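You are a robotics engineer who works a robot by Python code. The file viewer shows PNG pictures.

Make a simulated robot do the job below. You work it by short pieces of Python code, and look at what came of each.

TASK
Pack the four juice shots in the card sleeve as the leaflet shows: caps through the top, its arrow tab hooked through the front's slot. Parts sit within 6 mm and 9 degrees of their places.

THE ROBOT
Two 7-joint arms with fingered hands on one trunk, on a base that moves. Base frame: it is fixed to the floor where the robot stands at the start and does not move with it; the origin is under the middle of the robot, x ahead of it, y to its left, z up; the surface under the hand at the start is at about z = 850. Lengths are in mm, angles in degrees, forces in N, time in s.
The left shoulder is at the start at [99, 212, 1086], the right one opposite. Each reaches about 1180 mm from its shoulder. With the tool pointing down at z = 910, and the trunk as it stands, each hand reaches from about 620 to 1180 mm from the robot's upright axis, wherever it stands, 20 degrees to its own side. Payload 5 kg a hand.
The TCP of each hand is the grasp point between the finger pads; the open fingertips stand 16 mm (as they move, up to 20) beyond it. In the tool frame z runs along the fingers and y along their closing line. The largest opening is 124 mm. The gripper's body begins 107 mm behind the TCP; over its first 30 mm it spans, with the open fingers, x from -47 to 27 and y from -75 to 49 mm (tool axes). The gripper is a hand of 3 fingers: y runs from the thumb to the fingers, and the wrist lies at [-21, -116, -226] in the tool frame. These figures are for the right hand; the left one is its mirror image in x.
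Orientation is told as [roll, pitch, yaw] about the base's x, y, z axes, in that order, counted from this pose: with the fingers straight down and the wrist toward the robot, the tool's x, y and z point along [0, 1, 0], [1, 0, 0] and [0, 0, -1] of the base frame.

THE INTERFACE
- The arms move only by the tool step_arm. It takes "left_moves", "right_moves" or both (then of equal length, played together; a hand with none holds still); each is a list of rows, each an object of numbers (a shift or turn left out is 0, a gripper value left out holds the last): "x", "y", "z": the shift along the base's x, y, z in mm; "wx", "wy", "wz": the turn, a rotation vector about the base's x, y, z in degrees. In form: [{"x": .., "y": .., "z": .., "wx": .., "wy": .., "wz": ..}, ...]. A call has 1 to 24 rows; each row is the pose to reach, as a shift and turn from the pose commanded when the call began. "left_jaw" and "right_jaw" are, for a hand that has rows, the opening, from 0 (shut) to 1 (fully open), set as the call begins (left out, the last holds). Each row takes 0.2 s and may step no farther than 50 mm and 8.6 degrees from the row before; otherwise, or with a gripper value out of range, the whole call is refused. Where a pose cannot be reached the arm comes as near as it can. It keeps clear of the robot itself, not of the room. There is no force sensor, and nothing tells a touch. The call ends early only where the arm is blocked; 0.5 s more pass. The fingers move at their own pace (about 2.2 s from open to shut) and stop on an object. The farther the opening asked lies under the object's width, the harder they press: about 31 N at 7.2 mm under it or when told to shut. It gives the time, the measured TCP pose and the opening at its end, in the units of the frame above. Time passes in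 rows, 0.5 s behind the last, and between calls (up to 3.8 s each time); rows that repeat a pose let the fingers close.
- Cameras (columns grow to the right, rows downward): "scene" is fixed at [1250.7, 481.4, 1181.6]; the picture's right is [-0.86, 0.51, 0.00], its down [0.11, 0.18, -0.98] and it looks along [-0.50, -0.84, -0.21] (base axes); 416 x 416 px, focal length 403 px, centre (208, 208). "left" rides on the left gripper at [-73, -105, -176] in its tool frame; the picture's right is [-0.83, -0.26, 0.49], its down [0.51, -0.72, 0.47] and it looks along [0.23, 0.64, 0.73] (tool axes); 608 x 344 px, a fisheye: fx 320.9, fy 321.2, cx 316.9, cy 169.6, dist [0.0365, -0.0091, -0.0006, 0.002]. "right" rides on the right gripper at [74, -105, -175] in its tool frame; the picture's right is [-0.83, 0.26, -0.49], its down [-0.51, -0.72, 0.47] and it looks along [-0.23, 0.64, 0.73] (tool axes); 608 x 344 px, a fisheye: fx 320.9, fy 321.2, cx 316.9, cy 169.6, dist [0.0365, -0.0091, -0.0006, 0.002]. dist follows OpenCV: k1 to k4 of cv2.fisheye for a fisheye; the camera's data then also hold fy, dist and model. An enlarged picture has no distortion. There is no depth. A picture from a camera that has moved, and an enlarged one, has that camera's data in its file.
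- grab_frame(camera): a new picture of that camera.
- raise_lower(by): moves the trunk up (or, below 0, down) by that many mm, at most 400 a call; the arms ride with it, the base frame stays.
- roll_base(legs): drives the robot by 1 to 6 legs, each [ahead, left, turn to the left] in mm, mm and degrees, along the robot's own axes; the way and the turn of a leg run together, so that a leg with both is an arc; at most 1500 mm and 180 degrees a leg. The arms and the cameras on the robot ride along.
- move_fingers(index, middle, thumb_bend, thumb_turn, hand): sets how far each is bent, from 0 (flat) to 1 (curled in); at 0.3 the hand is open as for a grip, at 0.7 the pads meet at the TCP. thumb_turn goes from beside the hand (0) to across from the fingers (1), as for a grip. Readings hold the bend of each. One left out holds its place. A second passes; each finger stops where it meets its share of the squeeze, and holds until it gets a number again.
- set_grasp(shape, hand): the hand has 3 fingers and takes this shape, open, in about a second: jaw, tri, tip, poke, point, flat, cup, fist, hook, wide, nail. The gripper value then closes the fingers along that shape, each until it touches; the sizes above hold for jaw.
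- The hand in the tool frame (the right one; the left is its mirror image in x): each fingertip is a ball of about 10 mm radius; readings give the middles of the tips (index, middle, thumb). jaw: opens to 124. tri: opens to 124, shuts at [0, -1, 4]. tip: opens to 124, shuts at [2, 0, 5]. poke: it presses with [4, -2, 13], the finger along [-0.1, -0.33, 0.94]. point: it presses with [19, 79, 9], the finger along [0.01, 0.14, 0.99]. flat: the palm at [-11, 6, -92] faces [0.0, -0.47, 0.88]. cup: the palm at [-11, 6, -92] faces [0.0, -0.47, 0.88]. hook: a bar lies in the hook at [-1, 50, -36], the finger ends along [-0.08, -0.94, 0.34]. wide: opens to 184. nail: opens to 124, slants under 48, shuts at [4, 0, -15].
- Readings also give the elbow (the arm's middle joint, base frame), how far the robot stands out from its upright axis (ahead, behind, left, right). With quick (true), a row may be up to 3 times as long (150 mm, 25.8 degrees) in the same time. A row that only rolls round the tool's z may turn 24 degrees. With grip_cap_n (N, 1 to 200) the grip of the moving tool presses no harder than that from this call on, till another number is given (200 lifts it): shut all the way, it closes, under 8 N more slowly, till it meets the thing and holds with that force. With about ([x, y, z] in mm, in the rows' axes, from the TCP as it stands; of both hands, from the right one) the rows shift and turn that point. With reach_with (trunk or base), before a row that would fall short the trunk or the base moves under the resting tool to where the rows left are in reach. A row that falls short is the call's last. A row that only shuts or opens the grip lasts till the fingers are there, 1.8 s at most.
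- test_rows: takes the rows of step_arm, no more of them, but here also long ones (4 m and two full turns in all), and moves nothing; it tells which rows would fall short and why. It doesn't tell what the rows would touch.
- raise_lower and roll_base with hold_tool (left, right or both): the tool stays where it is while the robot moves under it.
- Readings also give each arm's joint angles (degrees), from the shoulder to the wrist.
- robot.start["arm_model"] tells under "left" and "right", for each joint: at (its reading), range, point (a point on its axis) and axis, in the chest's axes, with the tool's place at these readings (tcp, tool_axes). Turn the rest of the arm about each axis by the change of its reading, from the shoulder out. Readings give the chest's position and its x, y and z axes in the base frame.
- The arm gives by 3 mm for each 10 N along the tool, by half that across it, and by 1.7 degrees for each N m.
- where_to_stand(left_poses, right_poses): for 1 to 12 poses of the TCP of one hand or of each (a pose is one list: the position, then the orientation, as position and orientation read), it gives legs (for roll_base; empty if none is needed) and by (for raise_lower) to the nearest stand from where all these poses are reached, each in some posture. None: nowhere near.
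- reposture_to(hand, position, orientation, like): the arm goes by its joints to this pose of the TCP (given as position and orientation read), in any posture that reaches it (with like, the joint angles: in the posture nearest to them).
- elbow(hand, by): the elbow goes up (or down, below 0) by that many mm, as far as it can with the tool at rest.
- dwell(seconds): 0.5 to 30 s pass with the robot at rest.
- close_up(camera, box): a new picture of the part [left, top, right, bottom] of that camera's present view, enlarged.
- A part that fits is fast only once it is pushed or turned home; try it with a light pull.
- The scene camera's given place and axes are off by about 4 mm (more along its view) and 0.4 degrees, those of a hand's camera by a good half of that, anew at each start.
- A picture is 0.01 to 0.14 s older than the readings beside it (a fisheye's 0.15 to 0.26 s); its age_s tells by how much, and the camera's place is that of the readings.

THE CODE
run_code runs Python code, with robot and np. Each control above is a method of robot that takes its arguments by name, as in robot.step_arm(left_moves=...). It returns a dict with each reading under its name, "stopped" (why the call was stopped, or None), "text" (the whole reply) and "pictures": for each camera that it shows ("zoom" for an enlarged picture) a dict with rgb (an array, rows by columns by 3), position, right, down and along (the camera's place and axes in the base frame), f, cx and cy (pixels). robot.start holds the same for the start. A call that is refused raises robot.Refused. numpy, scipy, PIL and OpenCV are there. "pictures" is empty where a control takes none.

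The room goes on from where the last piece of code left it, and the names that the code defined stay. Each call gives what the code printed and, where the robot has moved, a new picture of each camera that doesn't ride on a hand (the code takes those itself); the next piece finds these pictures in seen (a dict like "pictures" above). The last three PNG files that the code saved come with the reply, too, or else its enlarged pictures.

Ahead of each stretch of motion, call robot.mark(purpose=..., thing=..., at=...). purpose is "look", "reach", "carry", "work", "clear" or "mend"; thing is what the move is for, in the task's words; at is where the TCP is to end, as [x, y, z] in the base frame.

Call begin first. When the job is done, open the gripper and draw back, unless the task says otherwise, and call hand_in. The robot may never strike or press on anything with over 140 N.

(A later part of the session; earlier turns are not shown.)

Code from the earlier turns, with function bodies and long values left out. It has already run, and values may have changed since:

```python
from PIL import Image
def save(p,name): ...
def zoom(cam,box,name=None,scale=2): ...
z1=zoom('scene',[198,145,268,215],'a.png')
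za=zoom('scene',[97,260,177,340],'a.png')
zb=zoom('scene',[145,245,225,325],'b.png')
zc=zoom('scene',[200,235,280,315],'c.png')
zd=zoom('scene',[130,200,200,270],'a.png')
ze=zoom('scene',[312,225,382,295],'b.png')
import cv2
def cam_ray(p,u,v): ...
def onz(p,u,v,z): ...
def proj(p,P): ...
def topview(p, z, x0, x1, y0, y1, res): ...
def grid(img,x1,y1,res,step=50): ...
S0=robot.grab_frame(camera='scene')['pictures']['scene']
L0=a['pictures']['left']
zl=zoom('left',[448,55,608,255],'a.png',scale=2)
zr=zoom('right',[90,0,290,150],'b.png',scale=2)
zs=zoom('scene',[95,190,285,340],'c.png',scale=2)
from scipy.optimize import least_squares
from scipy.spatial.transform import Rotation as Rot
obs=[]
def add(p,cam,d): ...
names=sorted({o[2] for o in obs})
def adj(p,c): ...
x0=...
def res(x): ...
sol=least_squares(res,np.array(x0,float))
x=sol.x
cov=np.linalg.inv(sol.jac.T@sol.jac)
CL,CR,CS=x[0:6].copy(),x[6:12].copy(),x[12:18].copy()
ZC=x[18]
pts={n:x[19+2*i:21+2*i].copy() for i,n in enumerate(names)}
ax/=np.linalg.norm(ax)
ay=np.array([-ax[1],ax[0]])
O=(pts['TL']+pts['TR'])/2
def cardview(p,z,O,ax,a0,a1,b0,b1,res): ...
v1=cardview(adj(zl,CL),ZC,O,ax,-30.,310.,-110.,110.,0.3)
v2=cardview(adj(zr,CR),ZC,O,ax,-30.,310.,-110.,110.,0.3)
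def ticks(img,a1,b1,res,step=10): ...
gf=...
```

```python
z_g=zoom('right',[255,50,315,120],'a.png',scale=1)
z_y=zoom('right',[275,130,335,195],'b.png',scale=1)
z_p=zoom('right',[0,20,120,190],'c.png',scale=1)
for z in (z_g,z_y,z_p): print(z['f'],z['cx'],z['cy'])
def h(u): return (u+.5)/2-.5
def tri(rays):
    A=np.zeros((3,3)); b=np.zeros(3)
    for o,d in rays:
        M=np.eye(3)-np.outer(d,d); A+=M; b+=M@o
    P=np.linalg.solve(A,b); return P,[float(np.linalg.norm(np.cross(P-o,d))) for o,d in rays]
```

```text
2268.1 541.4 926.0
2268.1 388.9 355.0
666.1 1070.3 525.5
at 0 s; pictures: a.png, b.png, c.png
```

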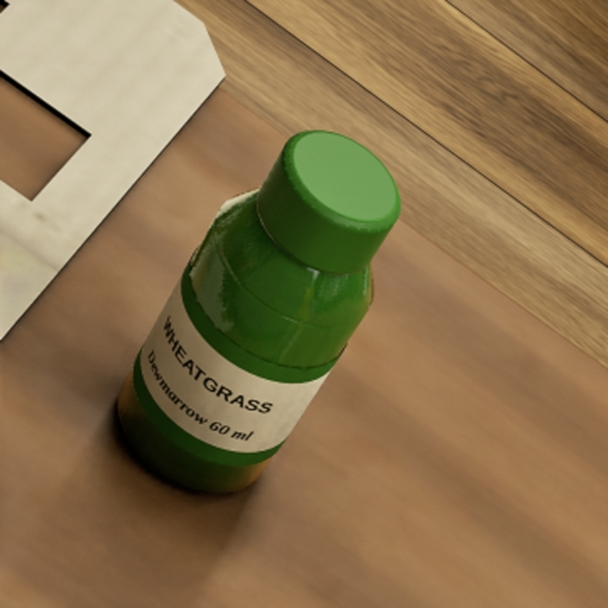

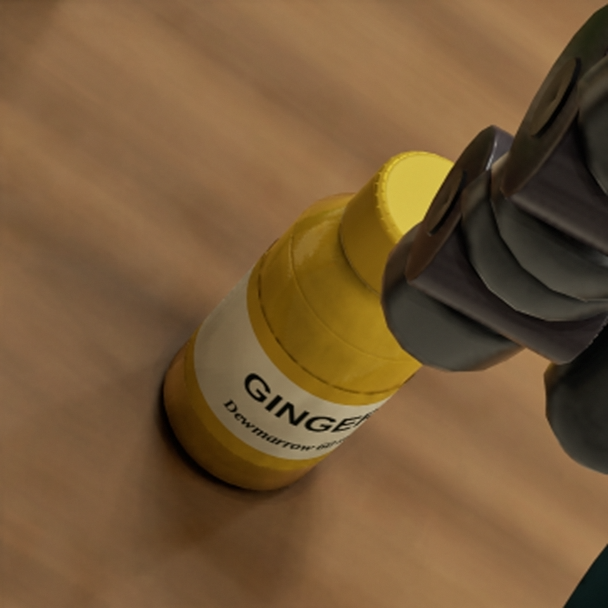

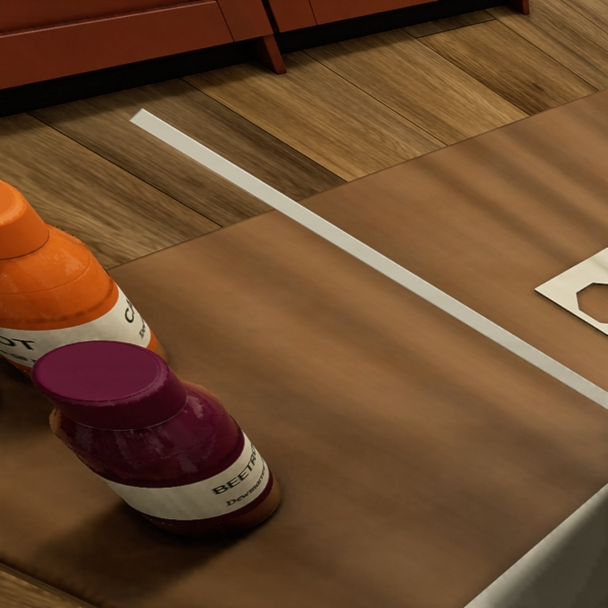

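```python
Sd,Se=adj(zd,CS),adj(ze,CS)
g=tri([cam_ray(Sd,h(297),h(316)),cam_ray(adj(z_g,CR),345,180)]); print('green',g)
p=tri([cam_ray(Se,h(329),h(90)),cam_ray(adj(z_p,CR),101,372)]); print('purple',p)
ZT=(g[0][2]+p[0][2])/2
y=onz(Sd,h(598),h(147),g[0][2]); print('yellow',y, tri([cam_ray(Sd,h(598),h(147)),cam_ray(adj(z_y,CR),430,200)]))
o=onz(Se,h(562),h(223),p[0][2]); print('orange',o)
# profile from green
G=g[0]; dist=(G-Sd['position'])@Sd['along']; 
def hgt(P,pc,u,v):
    o,d=cam_ray(pc,h(u),h(v)); t=((P[:2]-o[:2])@d[:2])/(d[:2]@d[:2]); Q=o+t*d
    return round(float(np.linalg.norm(Q[:2]-P[:2])),1),round(Q[2],1)
for uv in [(222,325),(374,322),(225,392),(374,388),(197,455),(406,447),(206,750),(410,745)]: print(uv,hgt(G,Sd,*uv))
for uv in [(248,100),(412,108),(245,160),(405,172),(205,225),(432,237),(186,520)]: print(uv,hgt(p[0],Se,*uv))
# leaflet
lt=tri([cam_ray(adj(z1,CS),0,0)]+[cam_ray(adj(z_p,CR),141,110)]) 
zz=zoom('scene',[270,120,340,190],'a.png'); zt=zoom('scene',[240,215,330,305],'b.png')
```

```text
green (array([ 896.07377701, -357.89440903,  935.79447919]), [0.5882925712652806, 0.5882925712653282])
purple (array([ 563.93670946, -110.38059966,  936.23160373]), [0.4957863032132866, 0.4957863032134265])
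yellow [ 778.34702489 -461.6372921   935.79447919] (array([ 779.83862425, -457.19941784,  936.15410537]), [0.9620945254227427, 0.9620945254226984])
orange [593.74445631 -33.28164049 936.23160373]
(222, 325) (14.8, np.float64(934.9))
(374, 322) (14.4, np.float64(934.7))
(225, 392) (14.6, np.float64(921.5))
(374, 388) (14.2, np.float64(921.3))
(197, 455) (20.3, np.float64(909.0))
(406, 447) (20.2, np.float64(909.2))
(206, 750) (20.2, np.float64(848.3))
(410, 745) (19.9, np.float64(847.6))
(248, 100) (13.7, np.float64(933.2))
(412, 108) (15.2, np.float64(934.5))
(245, 160) (13.4, np.float64(921.5))
(405, 172) (14.9, np.float64(922.1))
(205, 225) (19.7, np.float64(908.2))
(432, 237) (20.6, np.float64(910.2))
(186, 520) (19.3, np.float64(849.5))
at 0 s; pictures: a.png, b.png
```

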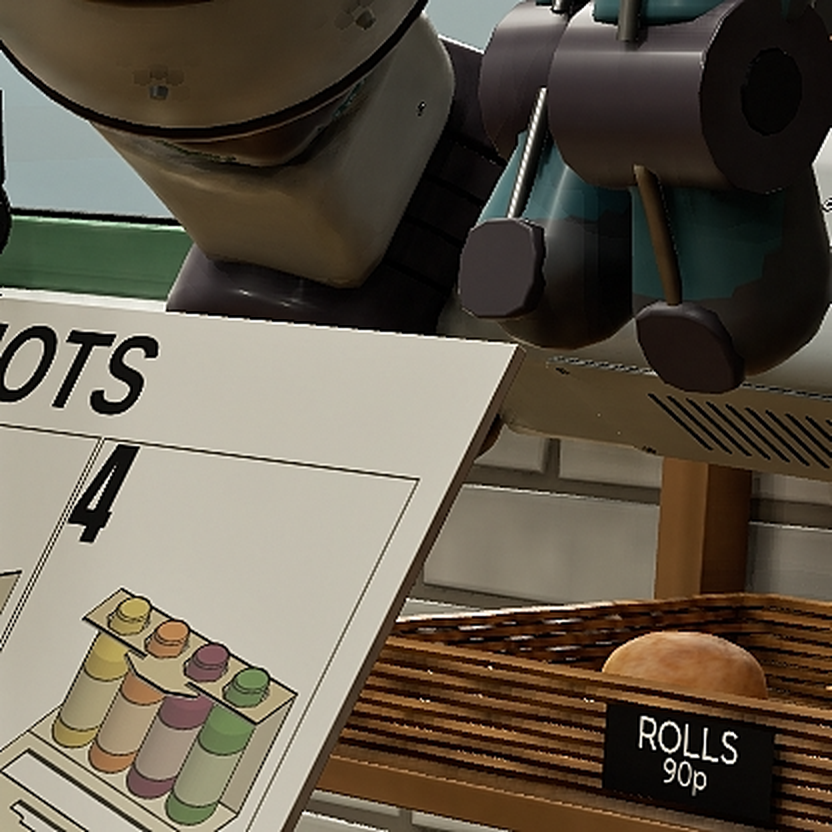

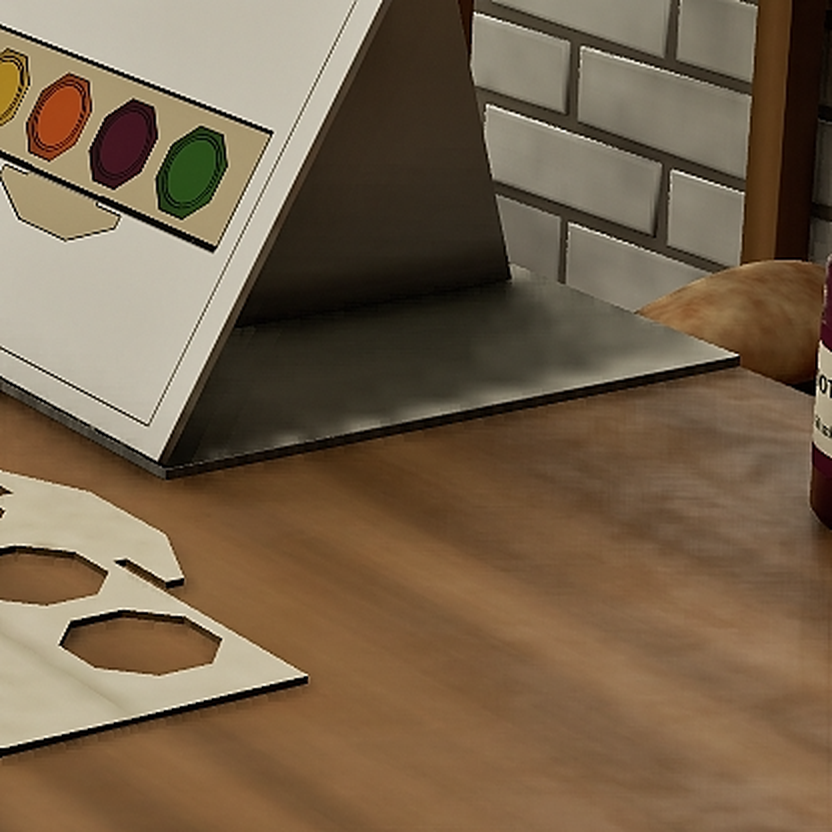

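```python
print('leaf top L',tri([cam_ray(adj(zz,CS),h(515),h(344)),cam_ray(adj(z_p,CR),141,110)]))
St=adj(zt,CS)
print('leaf foot front L',onz(St,h(168),h(478),846),'back L',onz(St,h(740),h(365),846))
print('leaf foot front R',onz(adj(zs,CS),h(408),h(260),846))
S0a=adj(S0,CS)
for uv in [(163,355),(398,287),(60,220)]: print(onz(S0a,*uv,846))
print(onz(adj(zr,CR),h(487),h(160),846))
import inspect
print([m for m in dir(robot) if not m.startswith('_')])
zoom('left',[0,0,608,344],'a.png',scale=1); zoom('right',[330,0,608,200],'b.png',scale=1); zoom('scene',[0,0,416,416],'c.png',scale=2)
```

```text
leaf top L (array([ 551.39664411, -216.45834034, 1112.30948519]), [0.050198223136494344, 0.05019822313632553])
leaf foot front L [ 699.630701   -221.31323948  846.        ] back L [ 509.75632066 -212.33775675  846.        ]
leaf foot front R [ 687.23258941 -589.54312627  846.        ]
[1039.54158445   -4.47703658  846.        ]
[523.36339922  14.75622651 846.        ]
[1005.85570715 -905.39285007  846.        ]
[1031.64142272   -8.10097835  846.        ]
['Refused', 'start']
at 0 s; pictures: a.png, b.png, c.png
```

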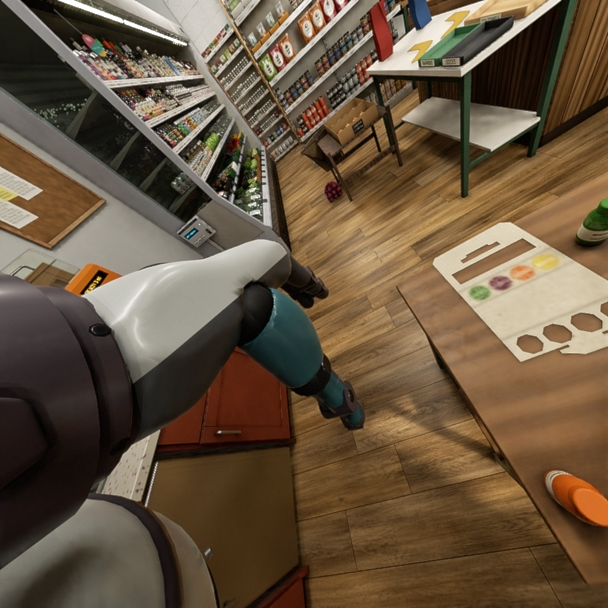

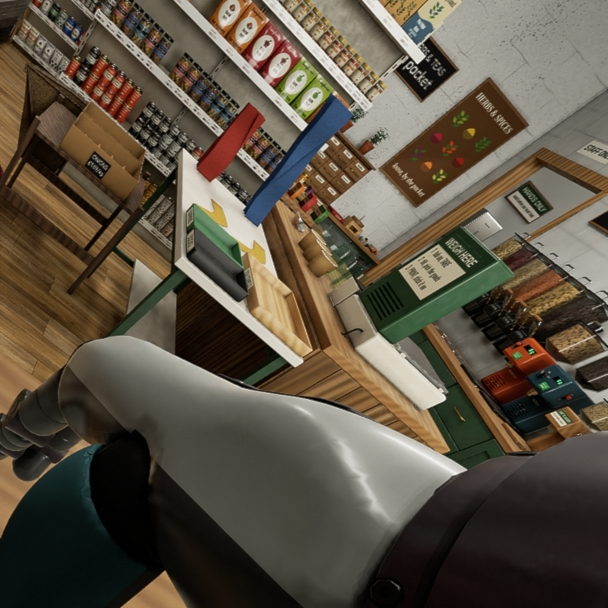

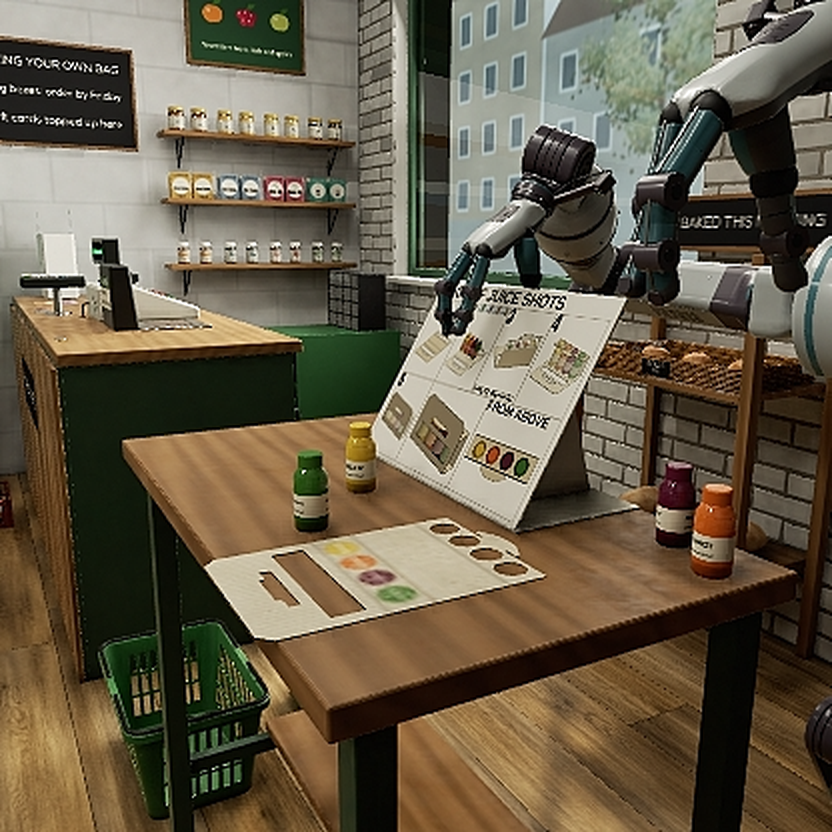

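```python
Image.fromarray(grid(topview(adj(L0,CL),0,0,3000,-1500,2000,4.0),3000,2000,4.0,step=250)).save('a.png')
Lp=[[594,-33,930,0,0,0],[564,-110,930,0,0,0],[899,-190,932,0,0,0],[897,-234,932,0,0,0],[765,-115,860,0,0,0]]
Rp=[[896,-358,930,0,0,0],[779,-459,930,0,0,0],[900,-144,932,0,0,0],[896,-276,932,0,0,0],[1010,-270,830,0,0,0]]
r=robot.where_to_stand(left_poses=Lp,right_poses=Rp); print(r['text'])
r=robot.where_to_stand(left_poses=Lp); print(r['text'])
r=robot.where_to_stand(right_poses=Rp); print(r['text'])
r=robot.test_rows(left_moves=[dict(x=594-796,y=-33-110,z=930-1158),dict(x=564-796,y=-110-110,z=930-1158)]); print(r)
```

```text
legs: [[75.0, 0.0, 0.0]]
by: 0.0
legs: [[75.0, 0.0, 0.0]]
by: 0.0
legs: [[75.0, 0.0, 0.0]]
by: 0.0
{'stopped': None, 'text': 'every row is in reach\nleft fingertips at the last pose, as now bent (base frame): [[634.0, -118.0, 926.0], [635.0, -93.0, 925.0], [491.0, -109.0, 928.0]]', 'every row is in reach': '', 'left fingertips at the last pose, as now bent (base frame)': [[634.0, -118.0, 926.0], [635.0, -93.0, 925.0], [491.0, -109.0, 928.0]], 'pictures': {}}
at 0 s; pictures: scene, a.png
```

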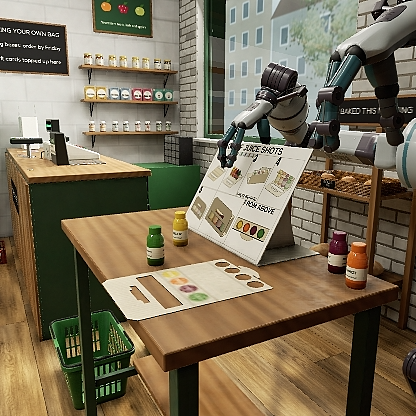

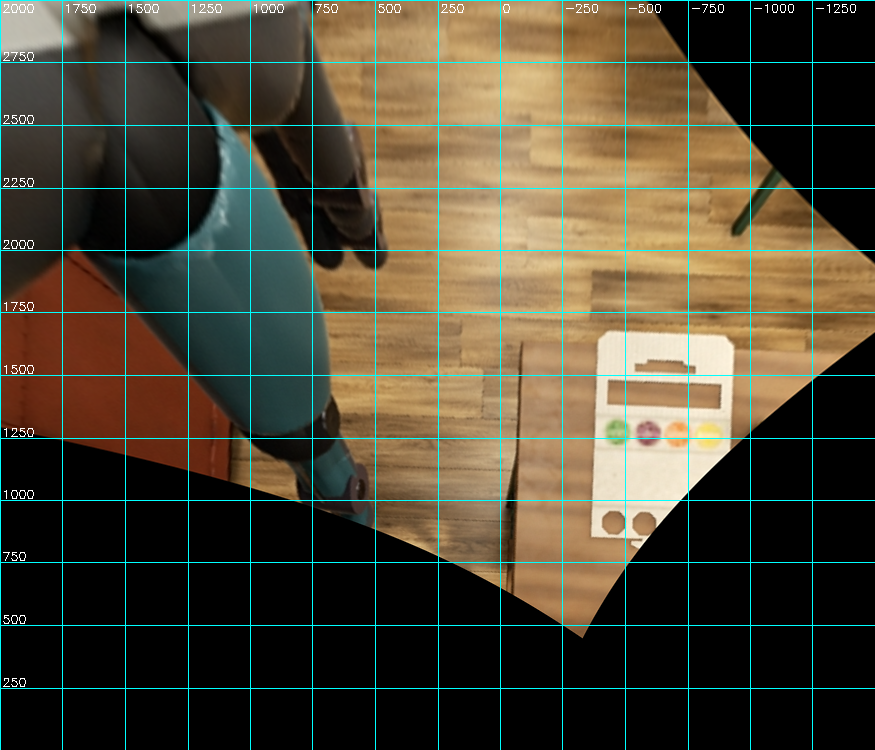

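```python
AM=robot.start['arm_model']
R0m=np.array([[0,1,0],[1,0,0],[0,0,-1]],float).T  # columns: tool axes at orientation 0
def ori2R(o): return Rot.from_euler('xyz',o,degrees=True).as_matrix()@R0m
def R2ori(R): return Rot.from_matrix(R@R0m.T).as_euler('xyz',degrees=True)
def chest(r): return np.array(r['chest position']),np.array(r['chest axes']).T
def fk(hand,q,ch):
    m=AM[hand]; R=np.eye(3); t=np.zeros(3); P=[]
    for i in range(7):
        a=np.array(m['axis'][i]); a/=np.linalg.norm(a); p=np.array(m['point'][i])
        P.append(R@p+t)
        Ri=Rot.from_rotvec(a*np.radians(q[i]-m['at'][i])).as_matrix()
        t=R@(p-Ri@p)+t; R=R@Ri
    cp,cR=ch
    return cp+cR@(R@np.array(m['tcp'])+t), cR@R@np.array(m['tool_axes']).T, [cp+cR@p for p in P]
def ik(hand,pos,R,ch,q0,elz=None,w=0.02):
    lo,hi=np.array(AM[hand]['range']).T
    def f(q):
        p,Rq,P=fk(hand,q,ch)
        r=list(p-pos)+list(np.degrees(Rot.from_matrix(Rq@R.T).as_rotvec())*3)+list((q-q0)*w*.1)
        if elz is not None: r.append((P[3][2]-elz)*w)
        return r
    s=least_squares(f,np.clip(q0,lo+.01,hi-.01),bounds=(lo,hi)); p,Rq,P=fk(hand,s.x,ch)
    return s.x,np.linalg.norm(s.fun[:6]),P
ch0=chest(robot.start)
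for hnd in ('left','right'):
    p,R,P=fk(hnd,robot.start[hnd+'_joint angles'],ch0); print(np.round(p),np.round(R2ori(R),1),np.round(P))
# leaflet top edge
LT=[np.array([551,-216,1112.]),np.array([537,-586,1112.])]
def segdist(a,b,c,d):
    A=a+(b-a)*np.linspace(0,1,40)[:,None]; C=c+(d-c)*np.linspace(0,1,40)[:,None]
    return np.linalg.norm(A[:,None]-C[None],axis=2).min()
for name,pos in (('green',[896,-358,930]),('yellow',[779,-459,930]),('gspot',[900,-144,932]),('front',[1010,-270,830])):
    for elz in (1150,1250,1350,1450):
        q,e,P=ik('right',np.array(pos,float),ori2R([0,0,0]),ch0,np.array(robot.start['right_joint angles']),elz)
        print(name,elz,np.round(q),round(e,1),np.round(P[3]),round(segdist(P[3],P[5],*LT)))
```

```text
[ 796.  111. 1157.] [ 0.1  0.1 -0.1] [[ 100.  128. 1086.]
 [ 100.  212. 1086.]
 [ 227.  277. 1072.]
 [ 538.  406. 1066.]
 [ 606.  327. 1167.]
 [ 681.  132. 1383.]
 [ 714.  132. 1339.]]
[ 573. -436. 1067.] [ 0.1  0.1 -0. ] [[ 100. -128. 1086.]
 [ 100. -211. 1086.]
 [ 100. -355. 1086.]
 [ 131. -690. 1103.]
 [ 248. -635. 1171.]
 [ 457. -458. 1292.]
 [ 490. -458. 1249.]]
green 1150 [-40. 124.  78.  90.  76. -60.  39.] 0.0 [ 390. -588. 1150.] 40
green 1250 [-20. 130.  47.  90.  88. -45.  42.] 0.0 [ 387. -559. 1250.] 98
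green 1350 [ -7. 144.  21.  90. 108. -27.  37.] 0.0 [ 396. -482. 1350.] 146
green 1450 [ -6. 147.  17.  90. 113. -24.  35.] 0.0 [ 399. -464. 1364.] 152
yellow 1150 [-27. 107.  66. 103.  78. -58.  34.] 0.0 [ 258. -660. 1150.] 42
yellow 1250 [ -0. 116.  29. 103.  87. -44.  37.] 0.0 [ 258. -634. 1250.] 71
yellow 1350 [  9. 131.   8. 103. 100. -28.  35.] 0.0 [ 276. -572. 1350.] 94
yellow 1450 [  9. 147.  -6. 103. 137. -12.  10.] 0.0 [ 312. -475. 1426.] 109
gspot 1150 [-44. 140.  84.  92.  67. -69.  58.] 0.0 [ 484. -491. 1150.] 40
gspot 1250 [-28. 144.  60.  92.  78. -55.  63.] 0.0 [ 472. -466. 1250.] 112
gspot 1350 [-23. 147.  52.  92.  82. -49.  64.] 0.1 [ 467. -448. 1283.] 130
gspot 1450 [-23. 147.  52.  92.  82. -49.  64.] 0.1 [ 467. -448. 1284.] 130
front 1150 [ 137.   36. -115.   69.   81.  -46.   41.] 0.0 [ 499. -469. 1149.] 27
front 1250 [ 151.   26. -147.   69.  107.  -29.   39.] 0.0 [ 510. -403. 1245.] 104
front 1350 [ 151.   26. -147.   69.  107.  -29.   39.] 0.0 [ 510. -403. 1245.] 104
front 1450 [ 151.   26. -147.   69.  107.  -29.   39.] 0.1 [ 510. -403. 1245.] 104
at 0 s; pictures: none, as the robot has not moved
```

```python
robot.mark(purpose='reach',thing='juice shots (trunk up so the arms clear the leaflet)',at=[572,-436,1297])
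r=robot.raise_lower(by=230); print(r['text']); ST=r
```

```text
time_s: 3.4
left_position: [796.9, 108.9, 1387.8]
left_orientation: [-0.3, 0.1, -0.1]
left_finger_gap: 123.7
left_shape: jaw
left_bend: [0.3, 0.3, 0.3, 0.97]
left_fingertips: [[-9.6, 71.2, 3.9], [15.9, 71.3, 4.5], [0.4, -71.8, 1.8]]
left_joint angles: [100.1, 20.8, -36.0, 89.7, 42.9, -114.2, 37.1]
left_elbow: [503.8, 360.7, 1280.5]
right_position: [573.3, -436.4, 1297.1]
right_orientation: [0.3, 0.2, 0.0]
right_finger_gap: 123.8
right_shape: jaw
right_bend: [0.3, 0.3, 0.3, 0.97]
right_fingertips: [[9.1, 71.2, 3.8], [-15.8, 70.5, 5.8], [1.1, -71.6, 2.3]]
right_joint angles: [22.4, 105.8, 13.7, 120.4, 91.8, -65.7, 36.4]
right_elbow: [72.6, -669.7, 1459.7]
trunk travel left (down, up): [-505.0, 58.0]
robot x, y, heading: [0.9, 0.7, 0.1]
stands out: [893.0, 260.0, 454.0, 761.0]
chest position: [28.6, -0.6, 1327.1]
chest axes: [[0.9469, 0.0, -0.3214], [0.0001, 1.0, 0.0002], [0.3214, -0.0003, 0.9469]]
at 3 s; pictures: scene
```

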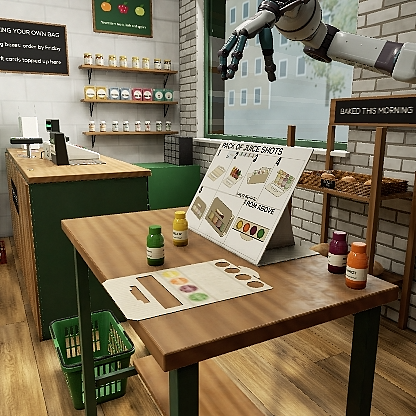

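```python
# rectified leaflet from several enlargements
A=np.array([699,-221,849.]);B=np.array([686,-590,849.]);C=np.array([551,-216,1112.])
W,H=1480,1200
uu,vv=np.meshgrid(np.linspace(1,0,W),np.linspace(1,0,H))
Pl=A+uu[...,None]*(B-A)+vv[...,None]*(C-A)
out=np.zeros((H,W,3),np.uint8)
for bx in ([180,130,255,205],[245,130,320,205],[180,195,255,270],[240,195,315,270]):
    z=adj(zoom('scene',bx),CS); uv=proj(z,Pl).astype(np.float32)
    m=(uv[...,0]>1)&(uv[...,0]<414)&(uv[...,1]>1)&(uv[...,1]<414)
    out[m]=cv2.remap(z['rgb'],uv[...,0],uv[...,1],cv2.INTER_CUBIC)[m]
Image.fromarray(out).save('a.png')
L1=robot.grab_frame(camera='left')['pictures']['left']; R1=robot.grab_frame(camera='right')['pictures']['right']
Image.fromarray(np.vstack([L1['rgb'],R1['rgb']])).save('b.png')
ch1=chest(ST)
for dx in (0,100):
  ch=(ch1[0]+[dx,0,0],ch1[1])
  for hnd,name,pos in (('right','green',[896,-358,930]),('right','yellow',[779,-459,930]),('right','gspot',[900,-144,932]),('right','front',[1010,-270,830]),('left','orange',[594,-33,930]),('left','purple',[564,-110,930]),('left','ospot',[897,-234,932])):
    for elz in (1150,1300,1450):
        q,e,P=ik(hnd,np.array(pos,float),ori2R([0,0,0]),ch,np.array(ST[hnd+'_joint angles']),elz)
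        print(dx,name,elz,np.round(q),round(e,1),np.round(P[3]),round(segdist(P[3],P[5],*LT)))
```

```text
0 green 1150 [ 77.  45. -58.  76.  50. -59.  28.] 0.0 [ 363. -530. 1150.] 40
0 green 1300 [ 107.   48. -108.   76.   68.  -40.   43.] 0.0 [ 394. -542. 1299.] 124
0 green 1450 [ 127.   36. -147.   76.   84.  -21.   53.] 0.0 [ 434. -479. 1414.] 176
0 yellow 1150 [ 62.  61. -45.  92.  54. -58.  26.] 0.0 [ 241. -616. 1150.] 42
0 yellow 1300 [ 106.   66. -106.   92.   63.  -40.   41.] 0.0 [ 273. -635. 1299.] 84
0 yellow 1450 [ 133.   56. -147.   92.   67.  -24.   55.] 0.0 [ 319. -597. 1409.] 108
0 gspot 1150 [-66. 147.  61.  82.  59. -41.  71.] 14.5 [ 465. -447. 1341.] 153
0 gspot 1300 [-66. 147.  61.  82.  59. -41.  71.] 14.5 [ 465. -447. 1341.] 153
0 gspot 1450 [-66. 147.  61.  82.  59. -41.  71.] 14.5 [ 465. -447. 1341.] 153
0 front 1150 [ 85.  23. -70.  39.  56. -44.  21.] 0.0 [ 468. -367. 1150.] 21
0 front 1300 [ 107.   16. -147.   39.  125.  -20.   20.] 0.0 [ 512. -323. 1277.] 125
0 front 1450 [ 107.   16. -147.   39.  125.  -20.   20.] 0.1 [ 512. -323. 1277.] 125
0 orange 1150 [ 85.  31. -87. 122.  31. -91.  88.] 0.0 [ 439.  430. 1150.] 221
0 orange 1300 [ 108.   28. -111.  122.   40.  -79.  105.] 0.0 [ 484.  407. 1300.] 221
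0 orange 1450 [ 128.   16. -134.  122.   45.  -63.  124.] 0.0 [ 496.  319. 1450.] 221
0 purple 1150 [ 87.  22. -91. 119.  31. -96.  94.] 0.0 [ 472.  354. 1150.] 169
0 purple 1300 [ 108.   18. -111.  119.   42.  -83.  112.] 0.0 [ 513.  325. 1300.] 169
0 purple 1450 [ 127.    6. -130.  119.   50.  -66.  129.] 0.0 [ 508.  237. 1450.] 169
0 ospot 1150 [ 86.  -7. -67.  50.  26. -71.  56.] 0.0 [ 485.  117. 1150.] 179
0 ospot 1300 [ 108.   -8. -116.   50.   69.  -54.   74.] 0.0 [ 516.  113. 1299.] 201
0 ospot 1450 [ 119.  -18. -147.   50.  100.  -38.   76.] 0.1 [ 494.   46. 1374.] 199
100 green 1150 [ 70.  55. -56.  95.  48. -62.  38.] 0.0 [ 390. -589. 1150.] 40
100 green 1300 [ 107.   59. -107.   95.   56.  -45.   54.] 0.0 [ 425. -602. 1299.] 130
100 green 1450 [ 132.   47. -147.   95.   58.  -27.   74.] 0.0 [ 474. -547. 1428.] 190
100 yellow 1150 [ 42.  68. -29. 107.  51. -60.  31.] 0.0 [ 253. -648. 1150.] 42
100 yellow 1300 [ 104.   77. -105.  107.   55.  -43.   48.] 0.0 [ 289. -670. 1299.] 85
100 yellow 1450 [ 137.   69. -147.  107.   54.  -32.   60.] 0.0 [ 325. -653. 1384.] 105
100 gspot 1150 [-66. 141.  62.  98.  50. -51.  80.] 0.0 [ 540. -487. 1340.] 179
100 gspot 1300 [-66. 141.  62.  98.  50. -51.  80.] 0.0 [ 540. -487. 1340.] 179
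100 gspot 1450 [-56. 147.  47.  98.  53. -43.  89.] 0.0 [ 554. -451. 1407.] 204
100 front 1150 [ 82.  38. -77.  70.  48. -49.  42.] 0.0 [ 505. -482. 1150.] 28
100 front 1300 [ 109.   34. -127.   70.   64.  -29.   63.] 0.0 [ 561. -453. 1299.] 162
100 front 1450 [ 117.   26. -147.   70.   69.  -19.   74.] 0.0 [ 585. -405. 1352.] 201
100 orange 1150 [ 86.  31. -93. 133.  29. -99.  98.] 0.0 [ 540.  427. 1150.] 221
100 orange 1300 [ 108.   26. -115.  133.   37.  -88.  117.] 0.0 [ 591.  392. 1300.] 221
100 orange 1450 [ 128.   13. -134.  133.   42.  -72.  135.] 0.0 [ 601.  296. 1450.] 221
100 purple 1150 [  88.   19.  -97.  130.   31. -105.  106.] 0.0 [ 578.  335. 1150.] 169
100 purple 1300 [ 108.   14. -114.  130.   42.  -92.  123.] 0.0 [ 619.  294. 1300.] 169
100 purple 1450 [ 127.    2. -129.  130.   49.  -75.  140.] 0.0 [ 609.  201. 1450.] 169
100 ospot 1150 [ 87.   2. -79.  74.  32. -80.  72.] 0.0 [ 595.  189. 1150.] 215
100 ospot 1300 [ 108.   -0. -110.   74.   55.  -65.   89.] 0.0 [ 625.  177. 1300.] 226
100 ospot 1450 [ 129.  -17. -146.   74.   85.  -37.  101.] 0.0 [ 582.   55. 1449.] 223
at 3 s; pictures: a.png, b.png
```

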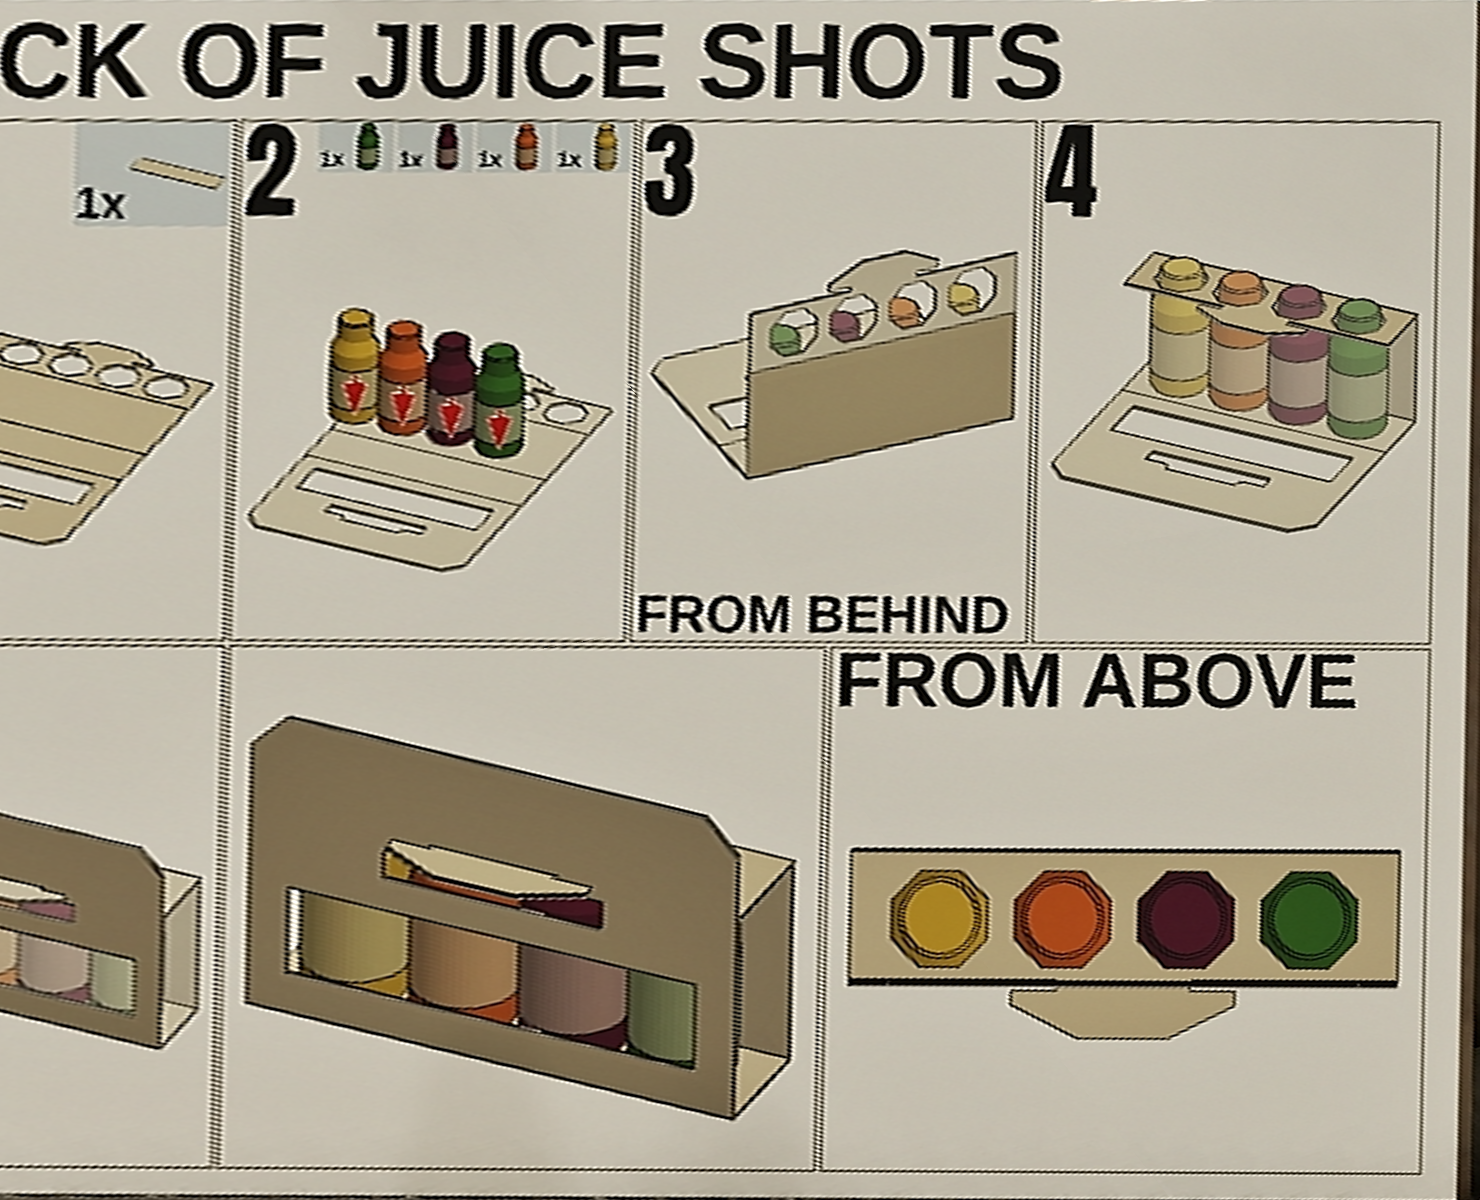

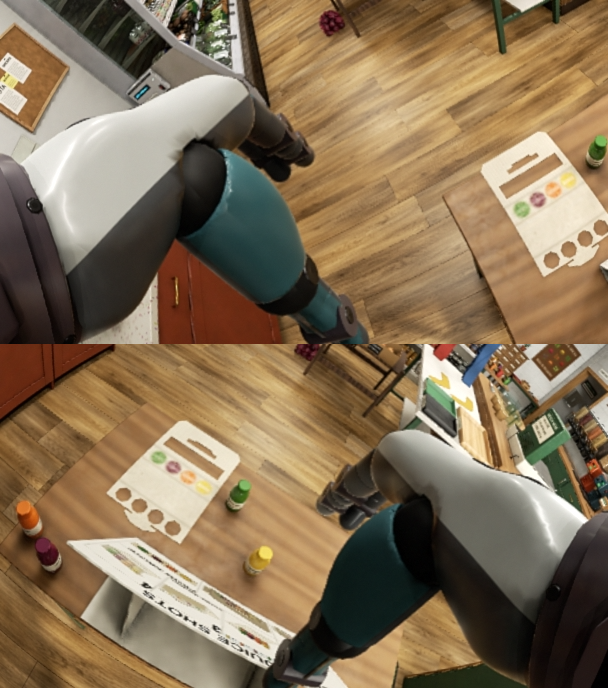

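```python
from scipy.ndimage import map_coordinates
zl1=zoom('left',[470,115,608,290]); zr1=zoom('right',[95,65,255,210])
zr1b=zoom('right',[0,140,100,240],'b.png',scale=1); zr1c=zoom('right',[205,125,300,240],'c.png',scale=1)
# card polygons in card frame (a,b)
outer=[(0,98),(283.6,98.3),(297.8,84.2),(297.8,-84.2),(283.6,-98.3),(0,-98),(0,-24),(-3.8,-24),(-3.8,-40),(-9,-40),(-21.5,-16),(-21.5,16),(-9,40),(-3.8,40),(-3.8,24),(0,24)]
window=[(191.5,82),(191.5,-82),(227.2,-82),(227.2,82)]
slot=[(240.8,44),(240.8,-44),(252.5,-44),(252.5,-30),(254.5,-26),(258.8,-26),(258.8,26),(254.5,26),(252.5,30),(252.5,44)]
def octa(a,b,r=17):
    k=r*np.tan(np.pi/8); return [(a+r,b+k),(a+k,b+r),(a-k,b+r),(a-r,b+k),(a-r,b-k),(a-k,b-r),(a+k,b-r),(a+r,b-k)]
holes=[octa(21.4,b) for b in (66,22,-22,-66)]
POLY=[outer,window,slot]+holes
def edge_samples(polys,step=5,minlen=10):
    S=[]
    from matplotlib.path import Path
    return S
def inside_card(p):
    f=lambda poly: cv2.pointPolygonTest(np.array(poly,np.float32),(float(p[0]),float(p[1])),False)>0
    return f(outer) and not any(f(q) for q in POLY[1:])
ES=[]
for poly in POLY:
    P=np.array(poly,float)
    for i in range(len(P)):
        a_,b_=P[i],P[(i+1)%len(P)]; Ln=np.linalg.norm(b_-a_)
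        if Ln<10: continue
        t=(b_-a_)/Ln; n=np.array([t[1],-t[0]])
        if inside_card((a_+b_)/2+n*.8): n=-n
        for s in np.linspace(3,Ln-3,max(2,int(Ln/7))): ES.append([*(a_+t*s),*n])
ES=np.array(ES)
def c2w(cp,ab,dz=0):
    ab=np.asarray(ab,float); c,s=np.cos(np.radians(cp[3])),np.sin(np.radians(cp[3]))
    return np.stack([cp[0]+c*ab[...,0]-s*ab[...,1],cp[1]+s*ab[...,0]+c*ab[...,1],cp[2]+dz+0*ab[...,0]],-1)
CP=np.array([O[0],O[1],ZC,np.degrees(np.arctan2(ax[1],ax[0]))])
def adjc(p,c):
    # correction in the camera's own axes
    M=np.array([p['right'],p['down'],p['along']]).T
    return adj(p,np.r_[M@c[:3],M@c[3:6]])
def tocam(p,c):
    M=np.array([p['right'],p['down'],p['along']]); return np.r_[M@c[:3],M@c[3:]]
K={'left':tocam(zl,CL),'right':tocam(zr,CR),'scene':tocam(zs,CS)}
def find_edges(p,pts,pts_out,rng=5,thr=12):
    uv=proj(p,pts); uo=proj(p,pts_out)
    g=p['rgb'][...,2].astype(float); H,W=g.shape; out=[]
    return uv,uo,g
def measure(p,cp,sel=None,rng=5,thr=10):
    E=ES if sel is None else ES[sel]
    tt=np.stack([-E[:,3],E[:,2]],1)
    uv=proj(p,c2w(cp,E[:,:2])); ut=proj(p,c2w(cp,E[:,:2]+tt))-uv; uo=proj(p,c2w(cp,E[:,:2]+E[:,2:]))-uv
    n=np.stack([ut[:,1],-ut[:,0]],1); n/=np.linalg.norm(n,axis=1)[:,None]; n*=np.sign((n*uo).sum(1))[:,None]
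    g=p['rgb'][...,2].astype(float); H,W=g.shape; out=[]; s=np.arange(-rng-1,rng+1.01,.25)
    for i in range(len(E)):
        if not(rng+2<uv[i,0]<W-rng-3 and rng+2<uv[i,1]<H-rng-3): continue
        t=np.array([-n[i,1],n[i,0]])
        pr=np.mean([map_coordinates(g,[uv[i,1]+s*n[i,1]+k*t[1],uv[i,0]+s*n[i,0]+k*t[0]],order=1) for k in (-1,0,1)],0)
        d=-gf(pr,2,order=1)*4; j=np.argmax(d[3:-3])+3
        if d[j]<thr or j<=3 or j>=len(s)-4: continue
        off=s[j]+.25*.5*(d[j-1]-d[j+1])/(d[j-1]-2*d[j]+d[j+1])
        out.append([*E[i,:2],*(uv[i]+off*n[i]),*n[i]])
    return np.array(out)
VIEWS=[('left',zl,0),('right',zr,1),('scene',za,None),('scene',zb,None),('scene',zc,None),('left',zl1,2),('right',zr1,3)]
def calib(VIEWS,CP,K,it=3,rng=(6,4,3)):
    npz=max(v[2] for v in VIEWS if v[2] is not None)+1
    x=np.r_[CP,K['left'],K['right'],K['scene'],np.zeros(6*npz)]
    def cam(x,v):
        i={'left':4,'right':10,'scene':16}[v[0]]; c=x[i:i+6].copy()
        if v[2] is not None: c+=x[22+6*v[2]:28+6*v[2]]
        return adjc(v[1],c)
    for k in range(it):
        M=[measure(cam(x,v),x[:4],rng=rng[k]) for v in VIEWS]
        def f(x):
            r=[]
            for v,m in zip(VIEWS,M):
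                e=((proj(cam(x,v),c2w(x[:4],m[:,:2]))-m[:,2:4])*m[:,4:6]).sum(1)/1.0
                r.append(np.sign(e)*np.sqrt(2*(np.sqrt(1+e*e)-1)))
            r.append(x[4:22]/np.array([1.5]*3+[.17]*3+[1.5]*3+[.17]*3+[3,3,5]+[.25]*3))
            r.append(x[22:]/np.tile([.3]*3+[.06]*3,npz))
            return np.concatenate(r)
        s=least_squares(f,x); x=s.x
    cov=np.linalg.inv(s.jac.T@s.jac)
    print('n',[len(m) for m in M],'rms',np.sqrt(np.mean(s.fun**2)).round(2),'card',x[:4].round(2),'sd',np.sqrt(np.diag(cov)[:4]).round(2)); print(x[4:].reshape(-1,6).round(2))
    return x[:4].copy(),{'left':x[4:10].copy(),'right':x[10:16].copy(),'scene':x[16:22].copy()}
CP,K=calib(VIEWS,CP,K)
def draw_card(p,cp,scale=2):
    im=cv2.resize(p['rgb'],None,fx=scale,fy=scale,interpolation=cv2.INTER_CUBIC)
    for poly in POLY:
        uv=(proj(p,c2w(cp,poly))+.5)*scale-.5; cv2.polylines(im,[np.round(uv*16).astype(np.int32)],True,(255,0,0),1,cv2.LINE_AA,4)
    return im
Image.fromarray(np.hstack([draw_card(adjc(zl1,K['left']),CP,1),draw_card(adjc(zr1,K['right']),CP,1)])).save('a.png')
```

```text
n [231, 289, 136, 108, 130, 287, 99] rms 0.33 card [ 747.49 -204.48  849.72   -2.15] sd [1.09 1.12 1.08 0.09]
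[[ 1.36  1.64  2.8  -0.07 -0.31  0.07]
 [ 1.07 -1.22 -3.51  0.34  0.07 -0.09]
 [-4.88  0.5   4.18 -0.19  0.09 -0.35]
 [-0.42 -0.23 -0.21  0.16 -0.06 -0.07]
 [ 0.35 -0.07 -0.49  0.1   0.04  0.05]
 [ 0.47  0.3   0.32 -0.17  0.02  0.08]
 [-0.31  0.02  0.35 -0.05 -0.03 -0.06]]
at 3 s; pictures: b.png, c.png, a.png
```

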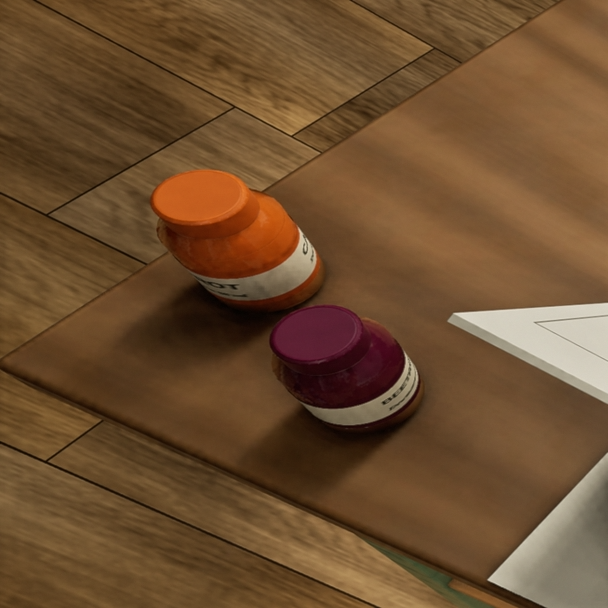

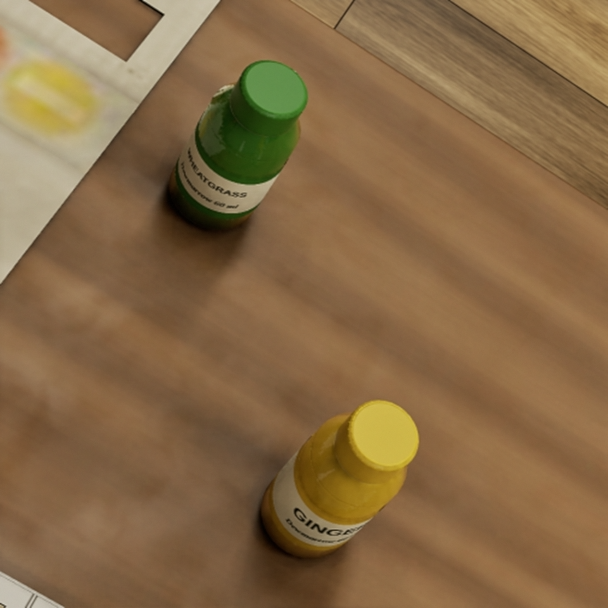

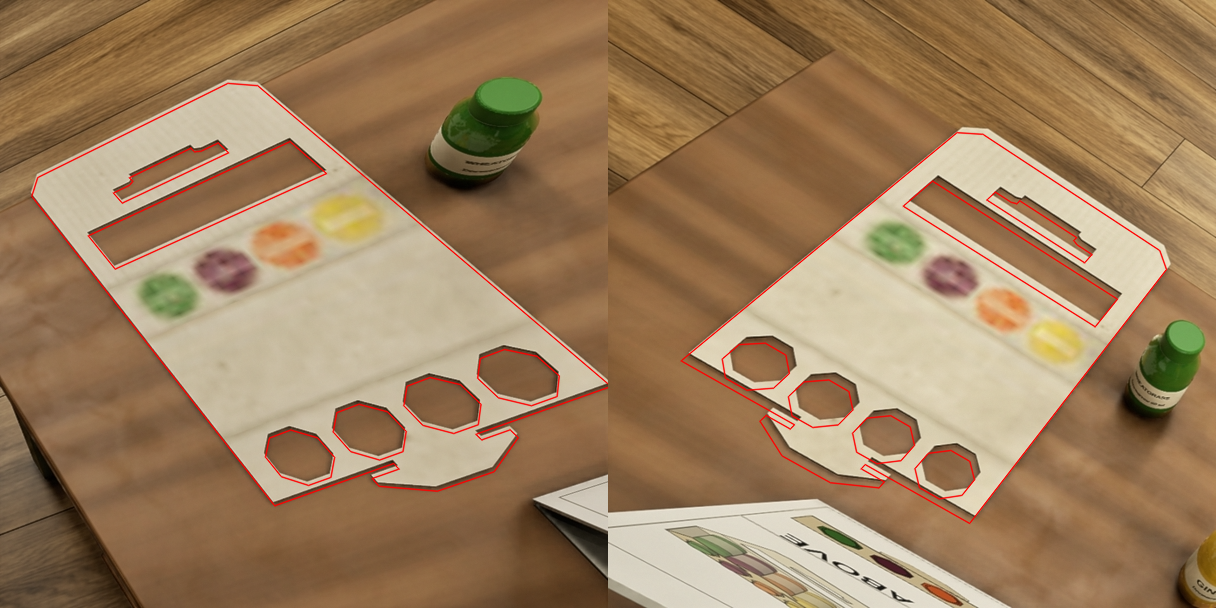

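```python
def calib(VIEWS,CP,K,rng=(10,8,5,3),quiet=False,pn=(.4,.15)):
    npz=max(v[2] for v in VIEWS if v[2] is not None)+1
    x=np.r_[CP,K['left'],K['right'],K['scene'],np.zeros(6*npz)]
    def cam(x,v):
        i={'left':4,'right':10,'scene':16}[v[0]]; c=x[i:i+6].copy()
        if v[2] is not None: c+=x[22+6*v[2]:28+6*v[2]]
        return adjc(v[1],c)
    for k in range(len(rng)):
        M=[measure(cam(x,v),x[:4],rng=rng[k]) for v in VIEWS]
        def f(x):
            r=[]
            for v,m in zip(VIEWS,M):
                e=((proj(cam(x,v),c2w(x[:4],m[:,:2]))-m[:,2:4])*m[:,4:6]).sum(1)/1.0
                r.append(np.sign(e)*np.sqrt(2*(np.sqrt(1+e*e)-1)))
            r.append(x[4:22]/np.array([1.5]*3+[.17]*3+[1.5]*3+[.17]*3+[3,3,5]+[.25]*3))
            r.append(x[22:]/np.tile([pn[0]]*3+[pn[1]]*3,npz))
            return np.concatenate(r)
        s=least_squares(f,x); x=s.x
    cov=np.linalg.inv(s.jac.T@s.jac)
    print('n',[len(m) for m in M],'rms',np.sqrt(np.mean(s.fun**2)).round(2),'card',x[:4].round(2),'sd',np.sqrt(np.diag(cov)[:4]).round(2)); print(x[4:].reshape(-1,6).round(2))
    return x[:4].copy(),{'left':x[4:10].copy(),'right':x[10:16].copy(),'scene':x[16:22].copy()},x[22:].reshape(-1,6)
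CP,K,PV=calib(VIEWS,CP,K)
Sd,Se=adjc(zd,K['scene']),adjc(ze,K['scene']); kr0=K['right']+PV[1]; kr1=K['right']+PV[3]
B={}
B['green']=tri([cam_ray(Sd,h(297),h(316)),cam_ray(adjc(z_g,kr0),345,180),cam_ray(adjc(zr1c,kr1),275,88),cam_ray(adjc(zl1,K['left']+PV[2]),509,95)])
B['yellow']=tri([cam_ray(Sd,h(598),h(147)),cam_ray(adjc(zr1c,kr1),384,434)])
B['purple']=tri([cam_ray(Se,h(329),h(90)),cam_ray(adjc(z_p,kr0),101,372),cam_ray(adjc(zr1b,kr1),316,333)])
B['orange']=tri([cam_ray(Se,h(562),h(223)),cam_ray(adjc(zr1b,kr1),199,196)])
for k,v in B.items(): print(k,v[0].round(1),np.round(v[1],1))
SP={k:c2w(CP,[151.6,b]) for k,b in (('green',66),('purple',22),('orange',-22),('yellow',-66))}; print(SP)
```

```text
n [231, 289, 136, 108, 130, 287, 289] rms 0.31 card [ 748.43 -204.41  849.19   -2.1 ] sd [1.1  1.12 1.09 0.1 ]
[[ 1.72  1.51  3.45 -0.06 -0.27  0.02]
 [ 1.13 -1.33 -4.4   0.2   0.01 -0.17]
 [-4.87  1.15  3.68 -0.19  0.04 -0.36]
 [-0.42  0.01 -0.21  0.17 -0.15 -0.07]
 [ 0.45 -0.71  0.37  0.22  0.12  0.04]
 [ 0.55  0.1   0.46 -0.22 -0.06  0.09]
 [-0.37  0.61 -0.69 -0.07 -0.12 -0.17]]
green [ 897.7 -357.5  937.3] [0.4 0.5 0.5 0.4]
yellow [ 781.  -459.9  937.3] [0.1 0.1]
purple [ 565.8 -110.2  937.8] [0.5 0.7 0.5]
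orange [596.8 -32.7 938.2] [0.4 0.4]
{'green': array([ 902.34453427, -144.0068364 ,  849.19110148]), 'purple': array([ 900.73206769, -187.97728047,  849.19110148]), 'orange': array([ 899.1196011 , -231.94772454,  849.19110148]), 'yellow': array([ 897.50713452, -275.91816861,  849.19110148])}
at 3 s; pictures: none, as the robot has not moved
```

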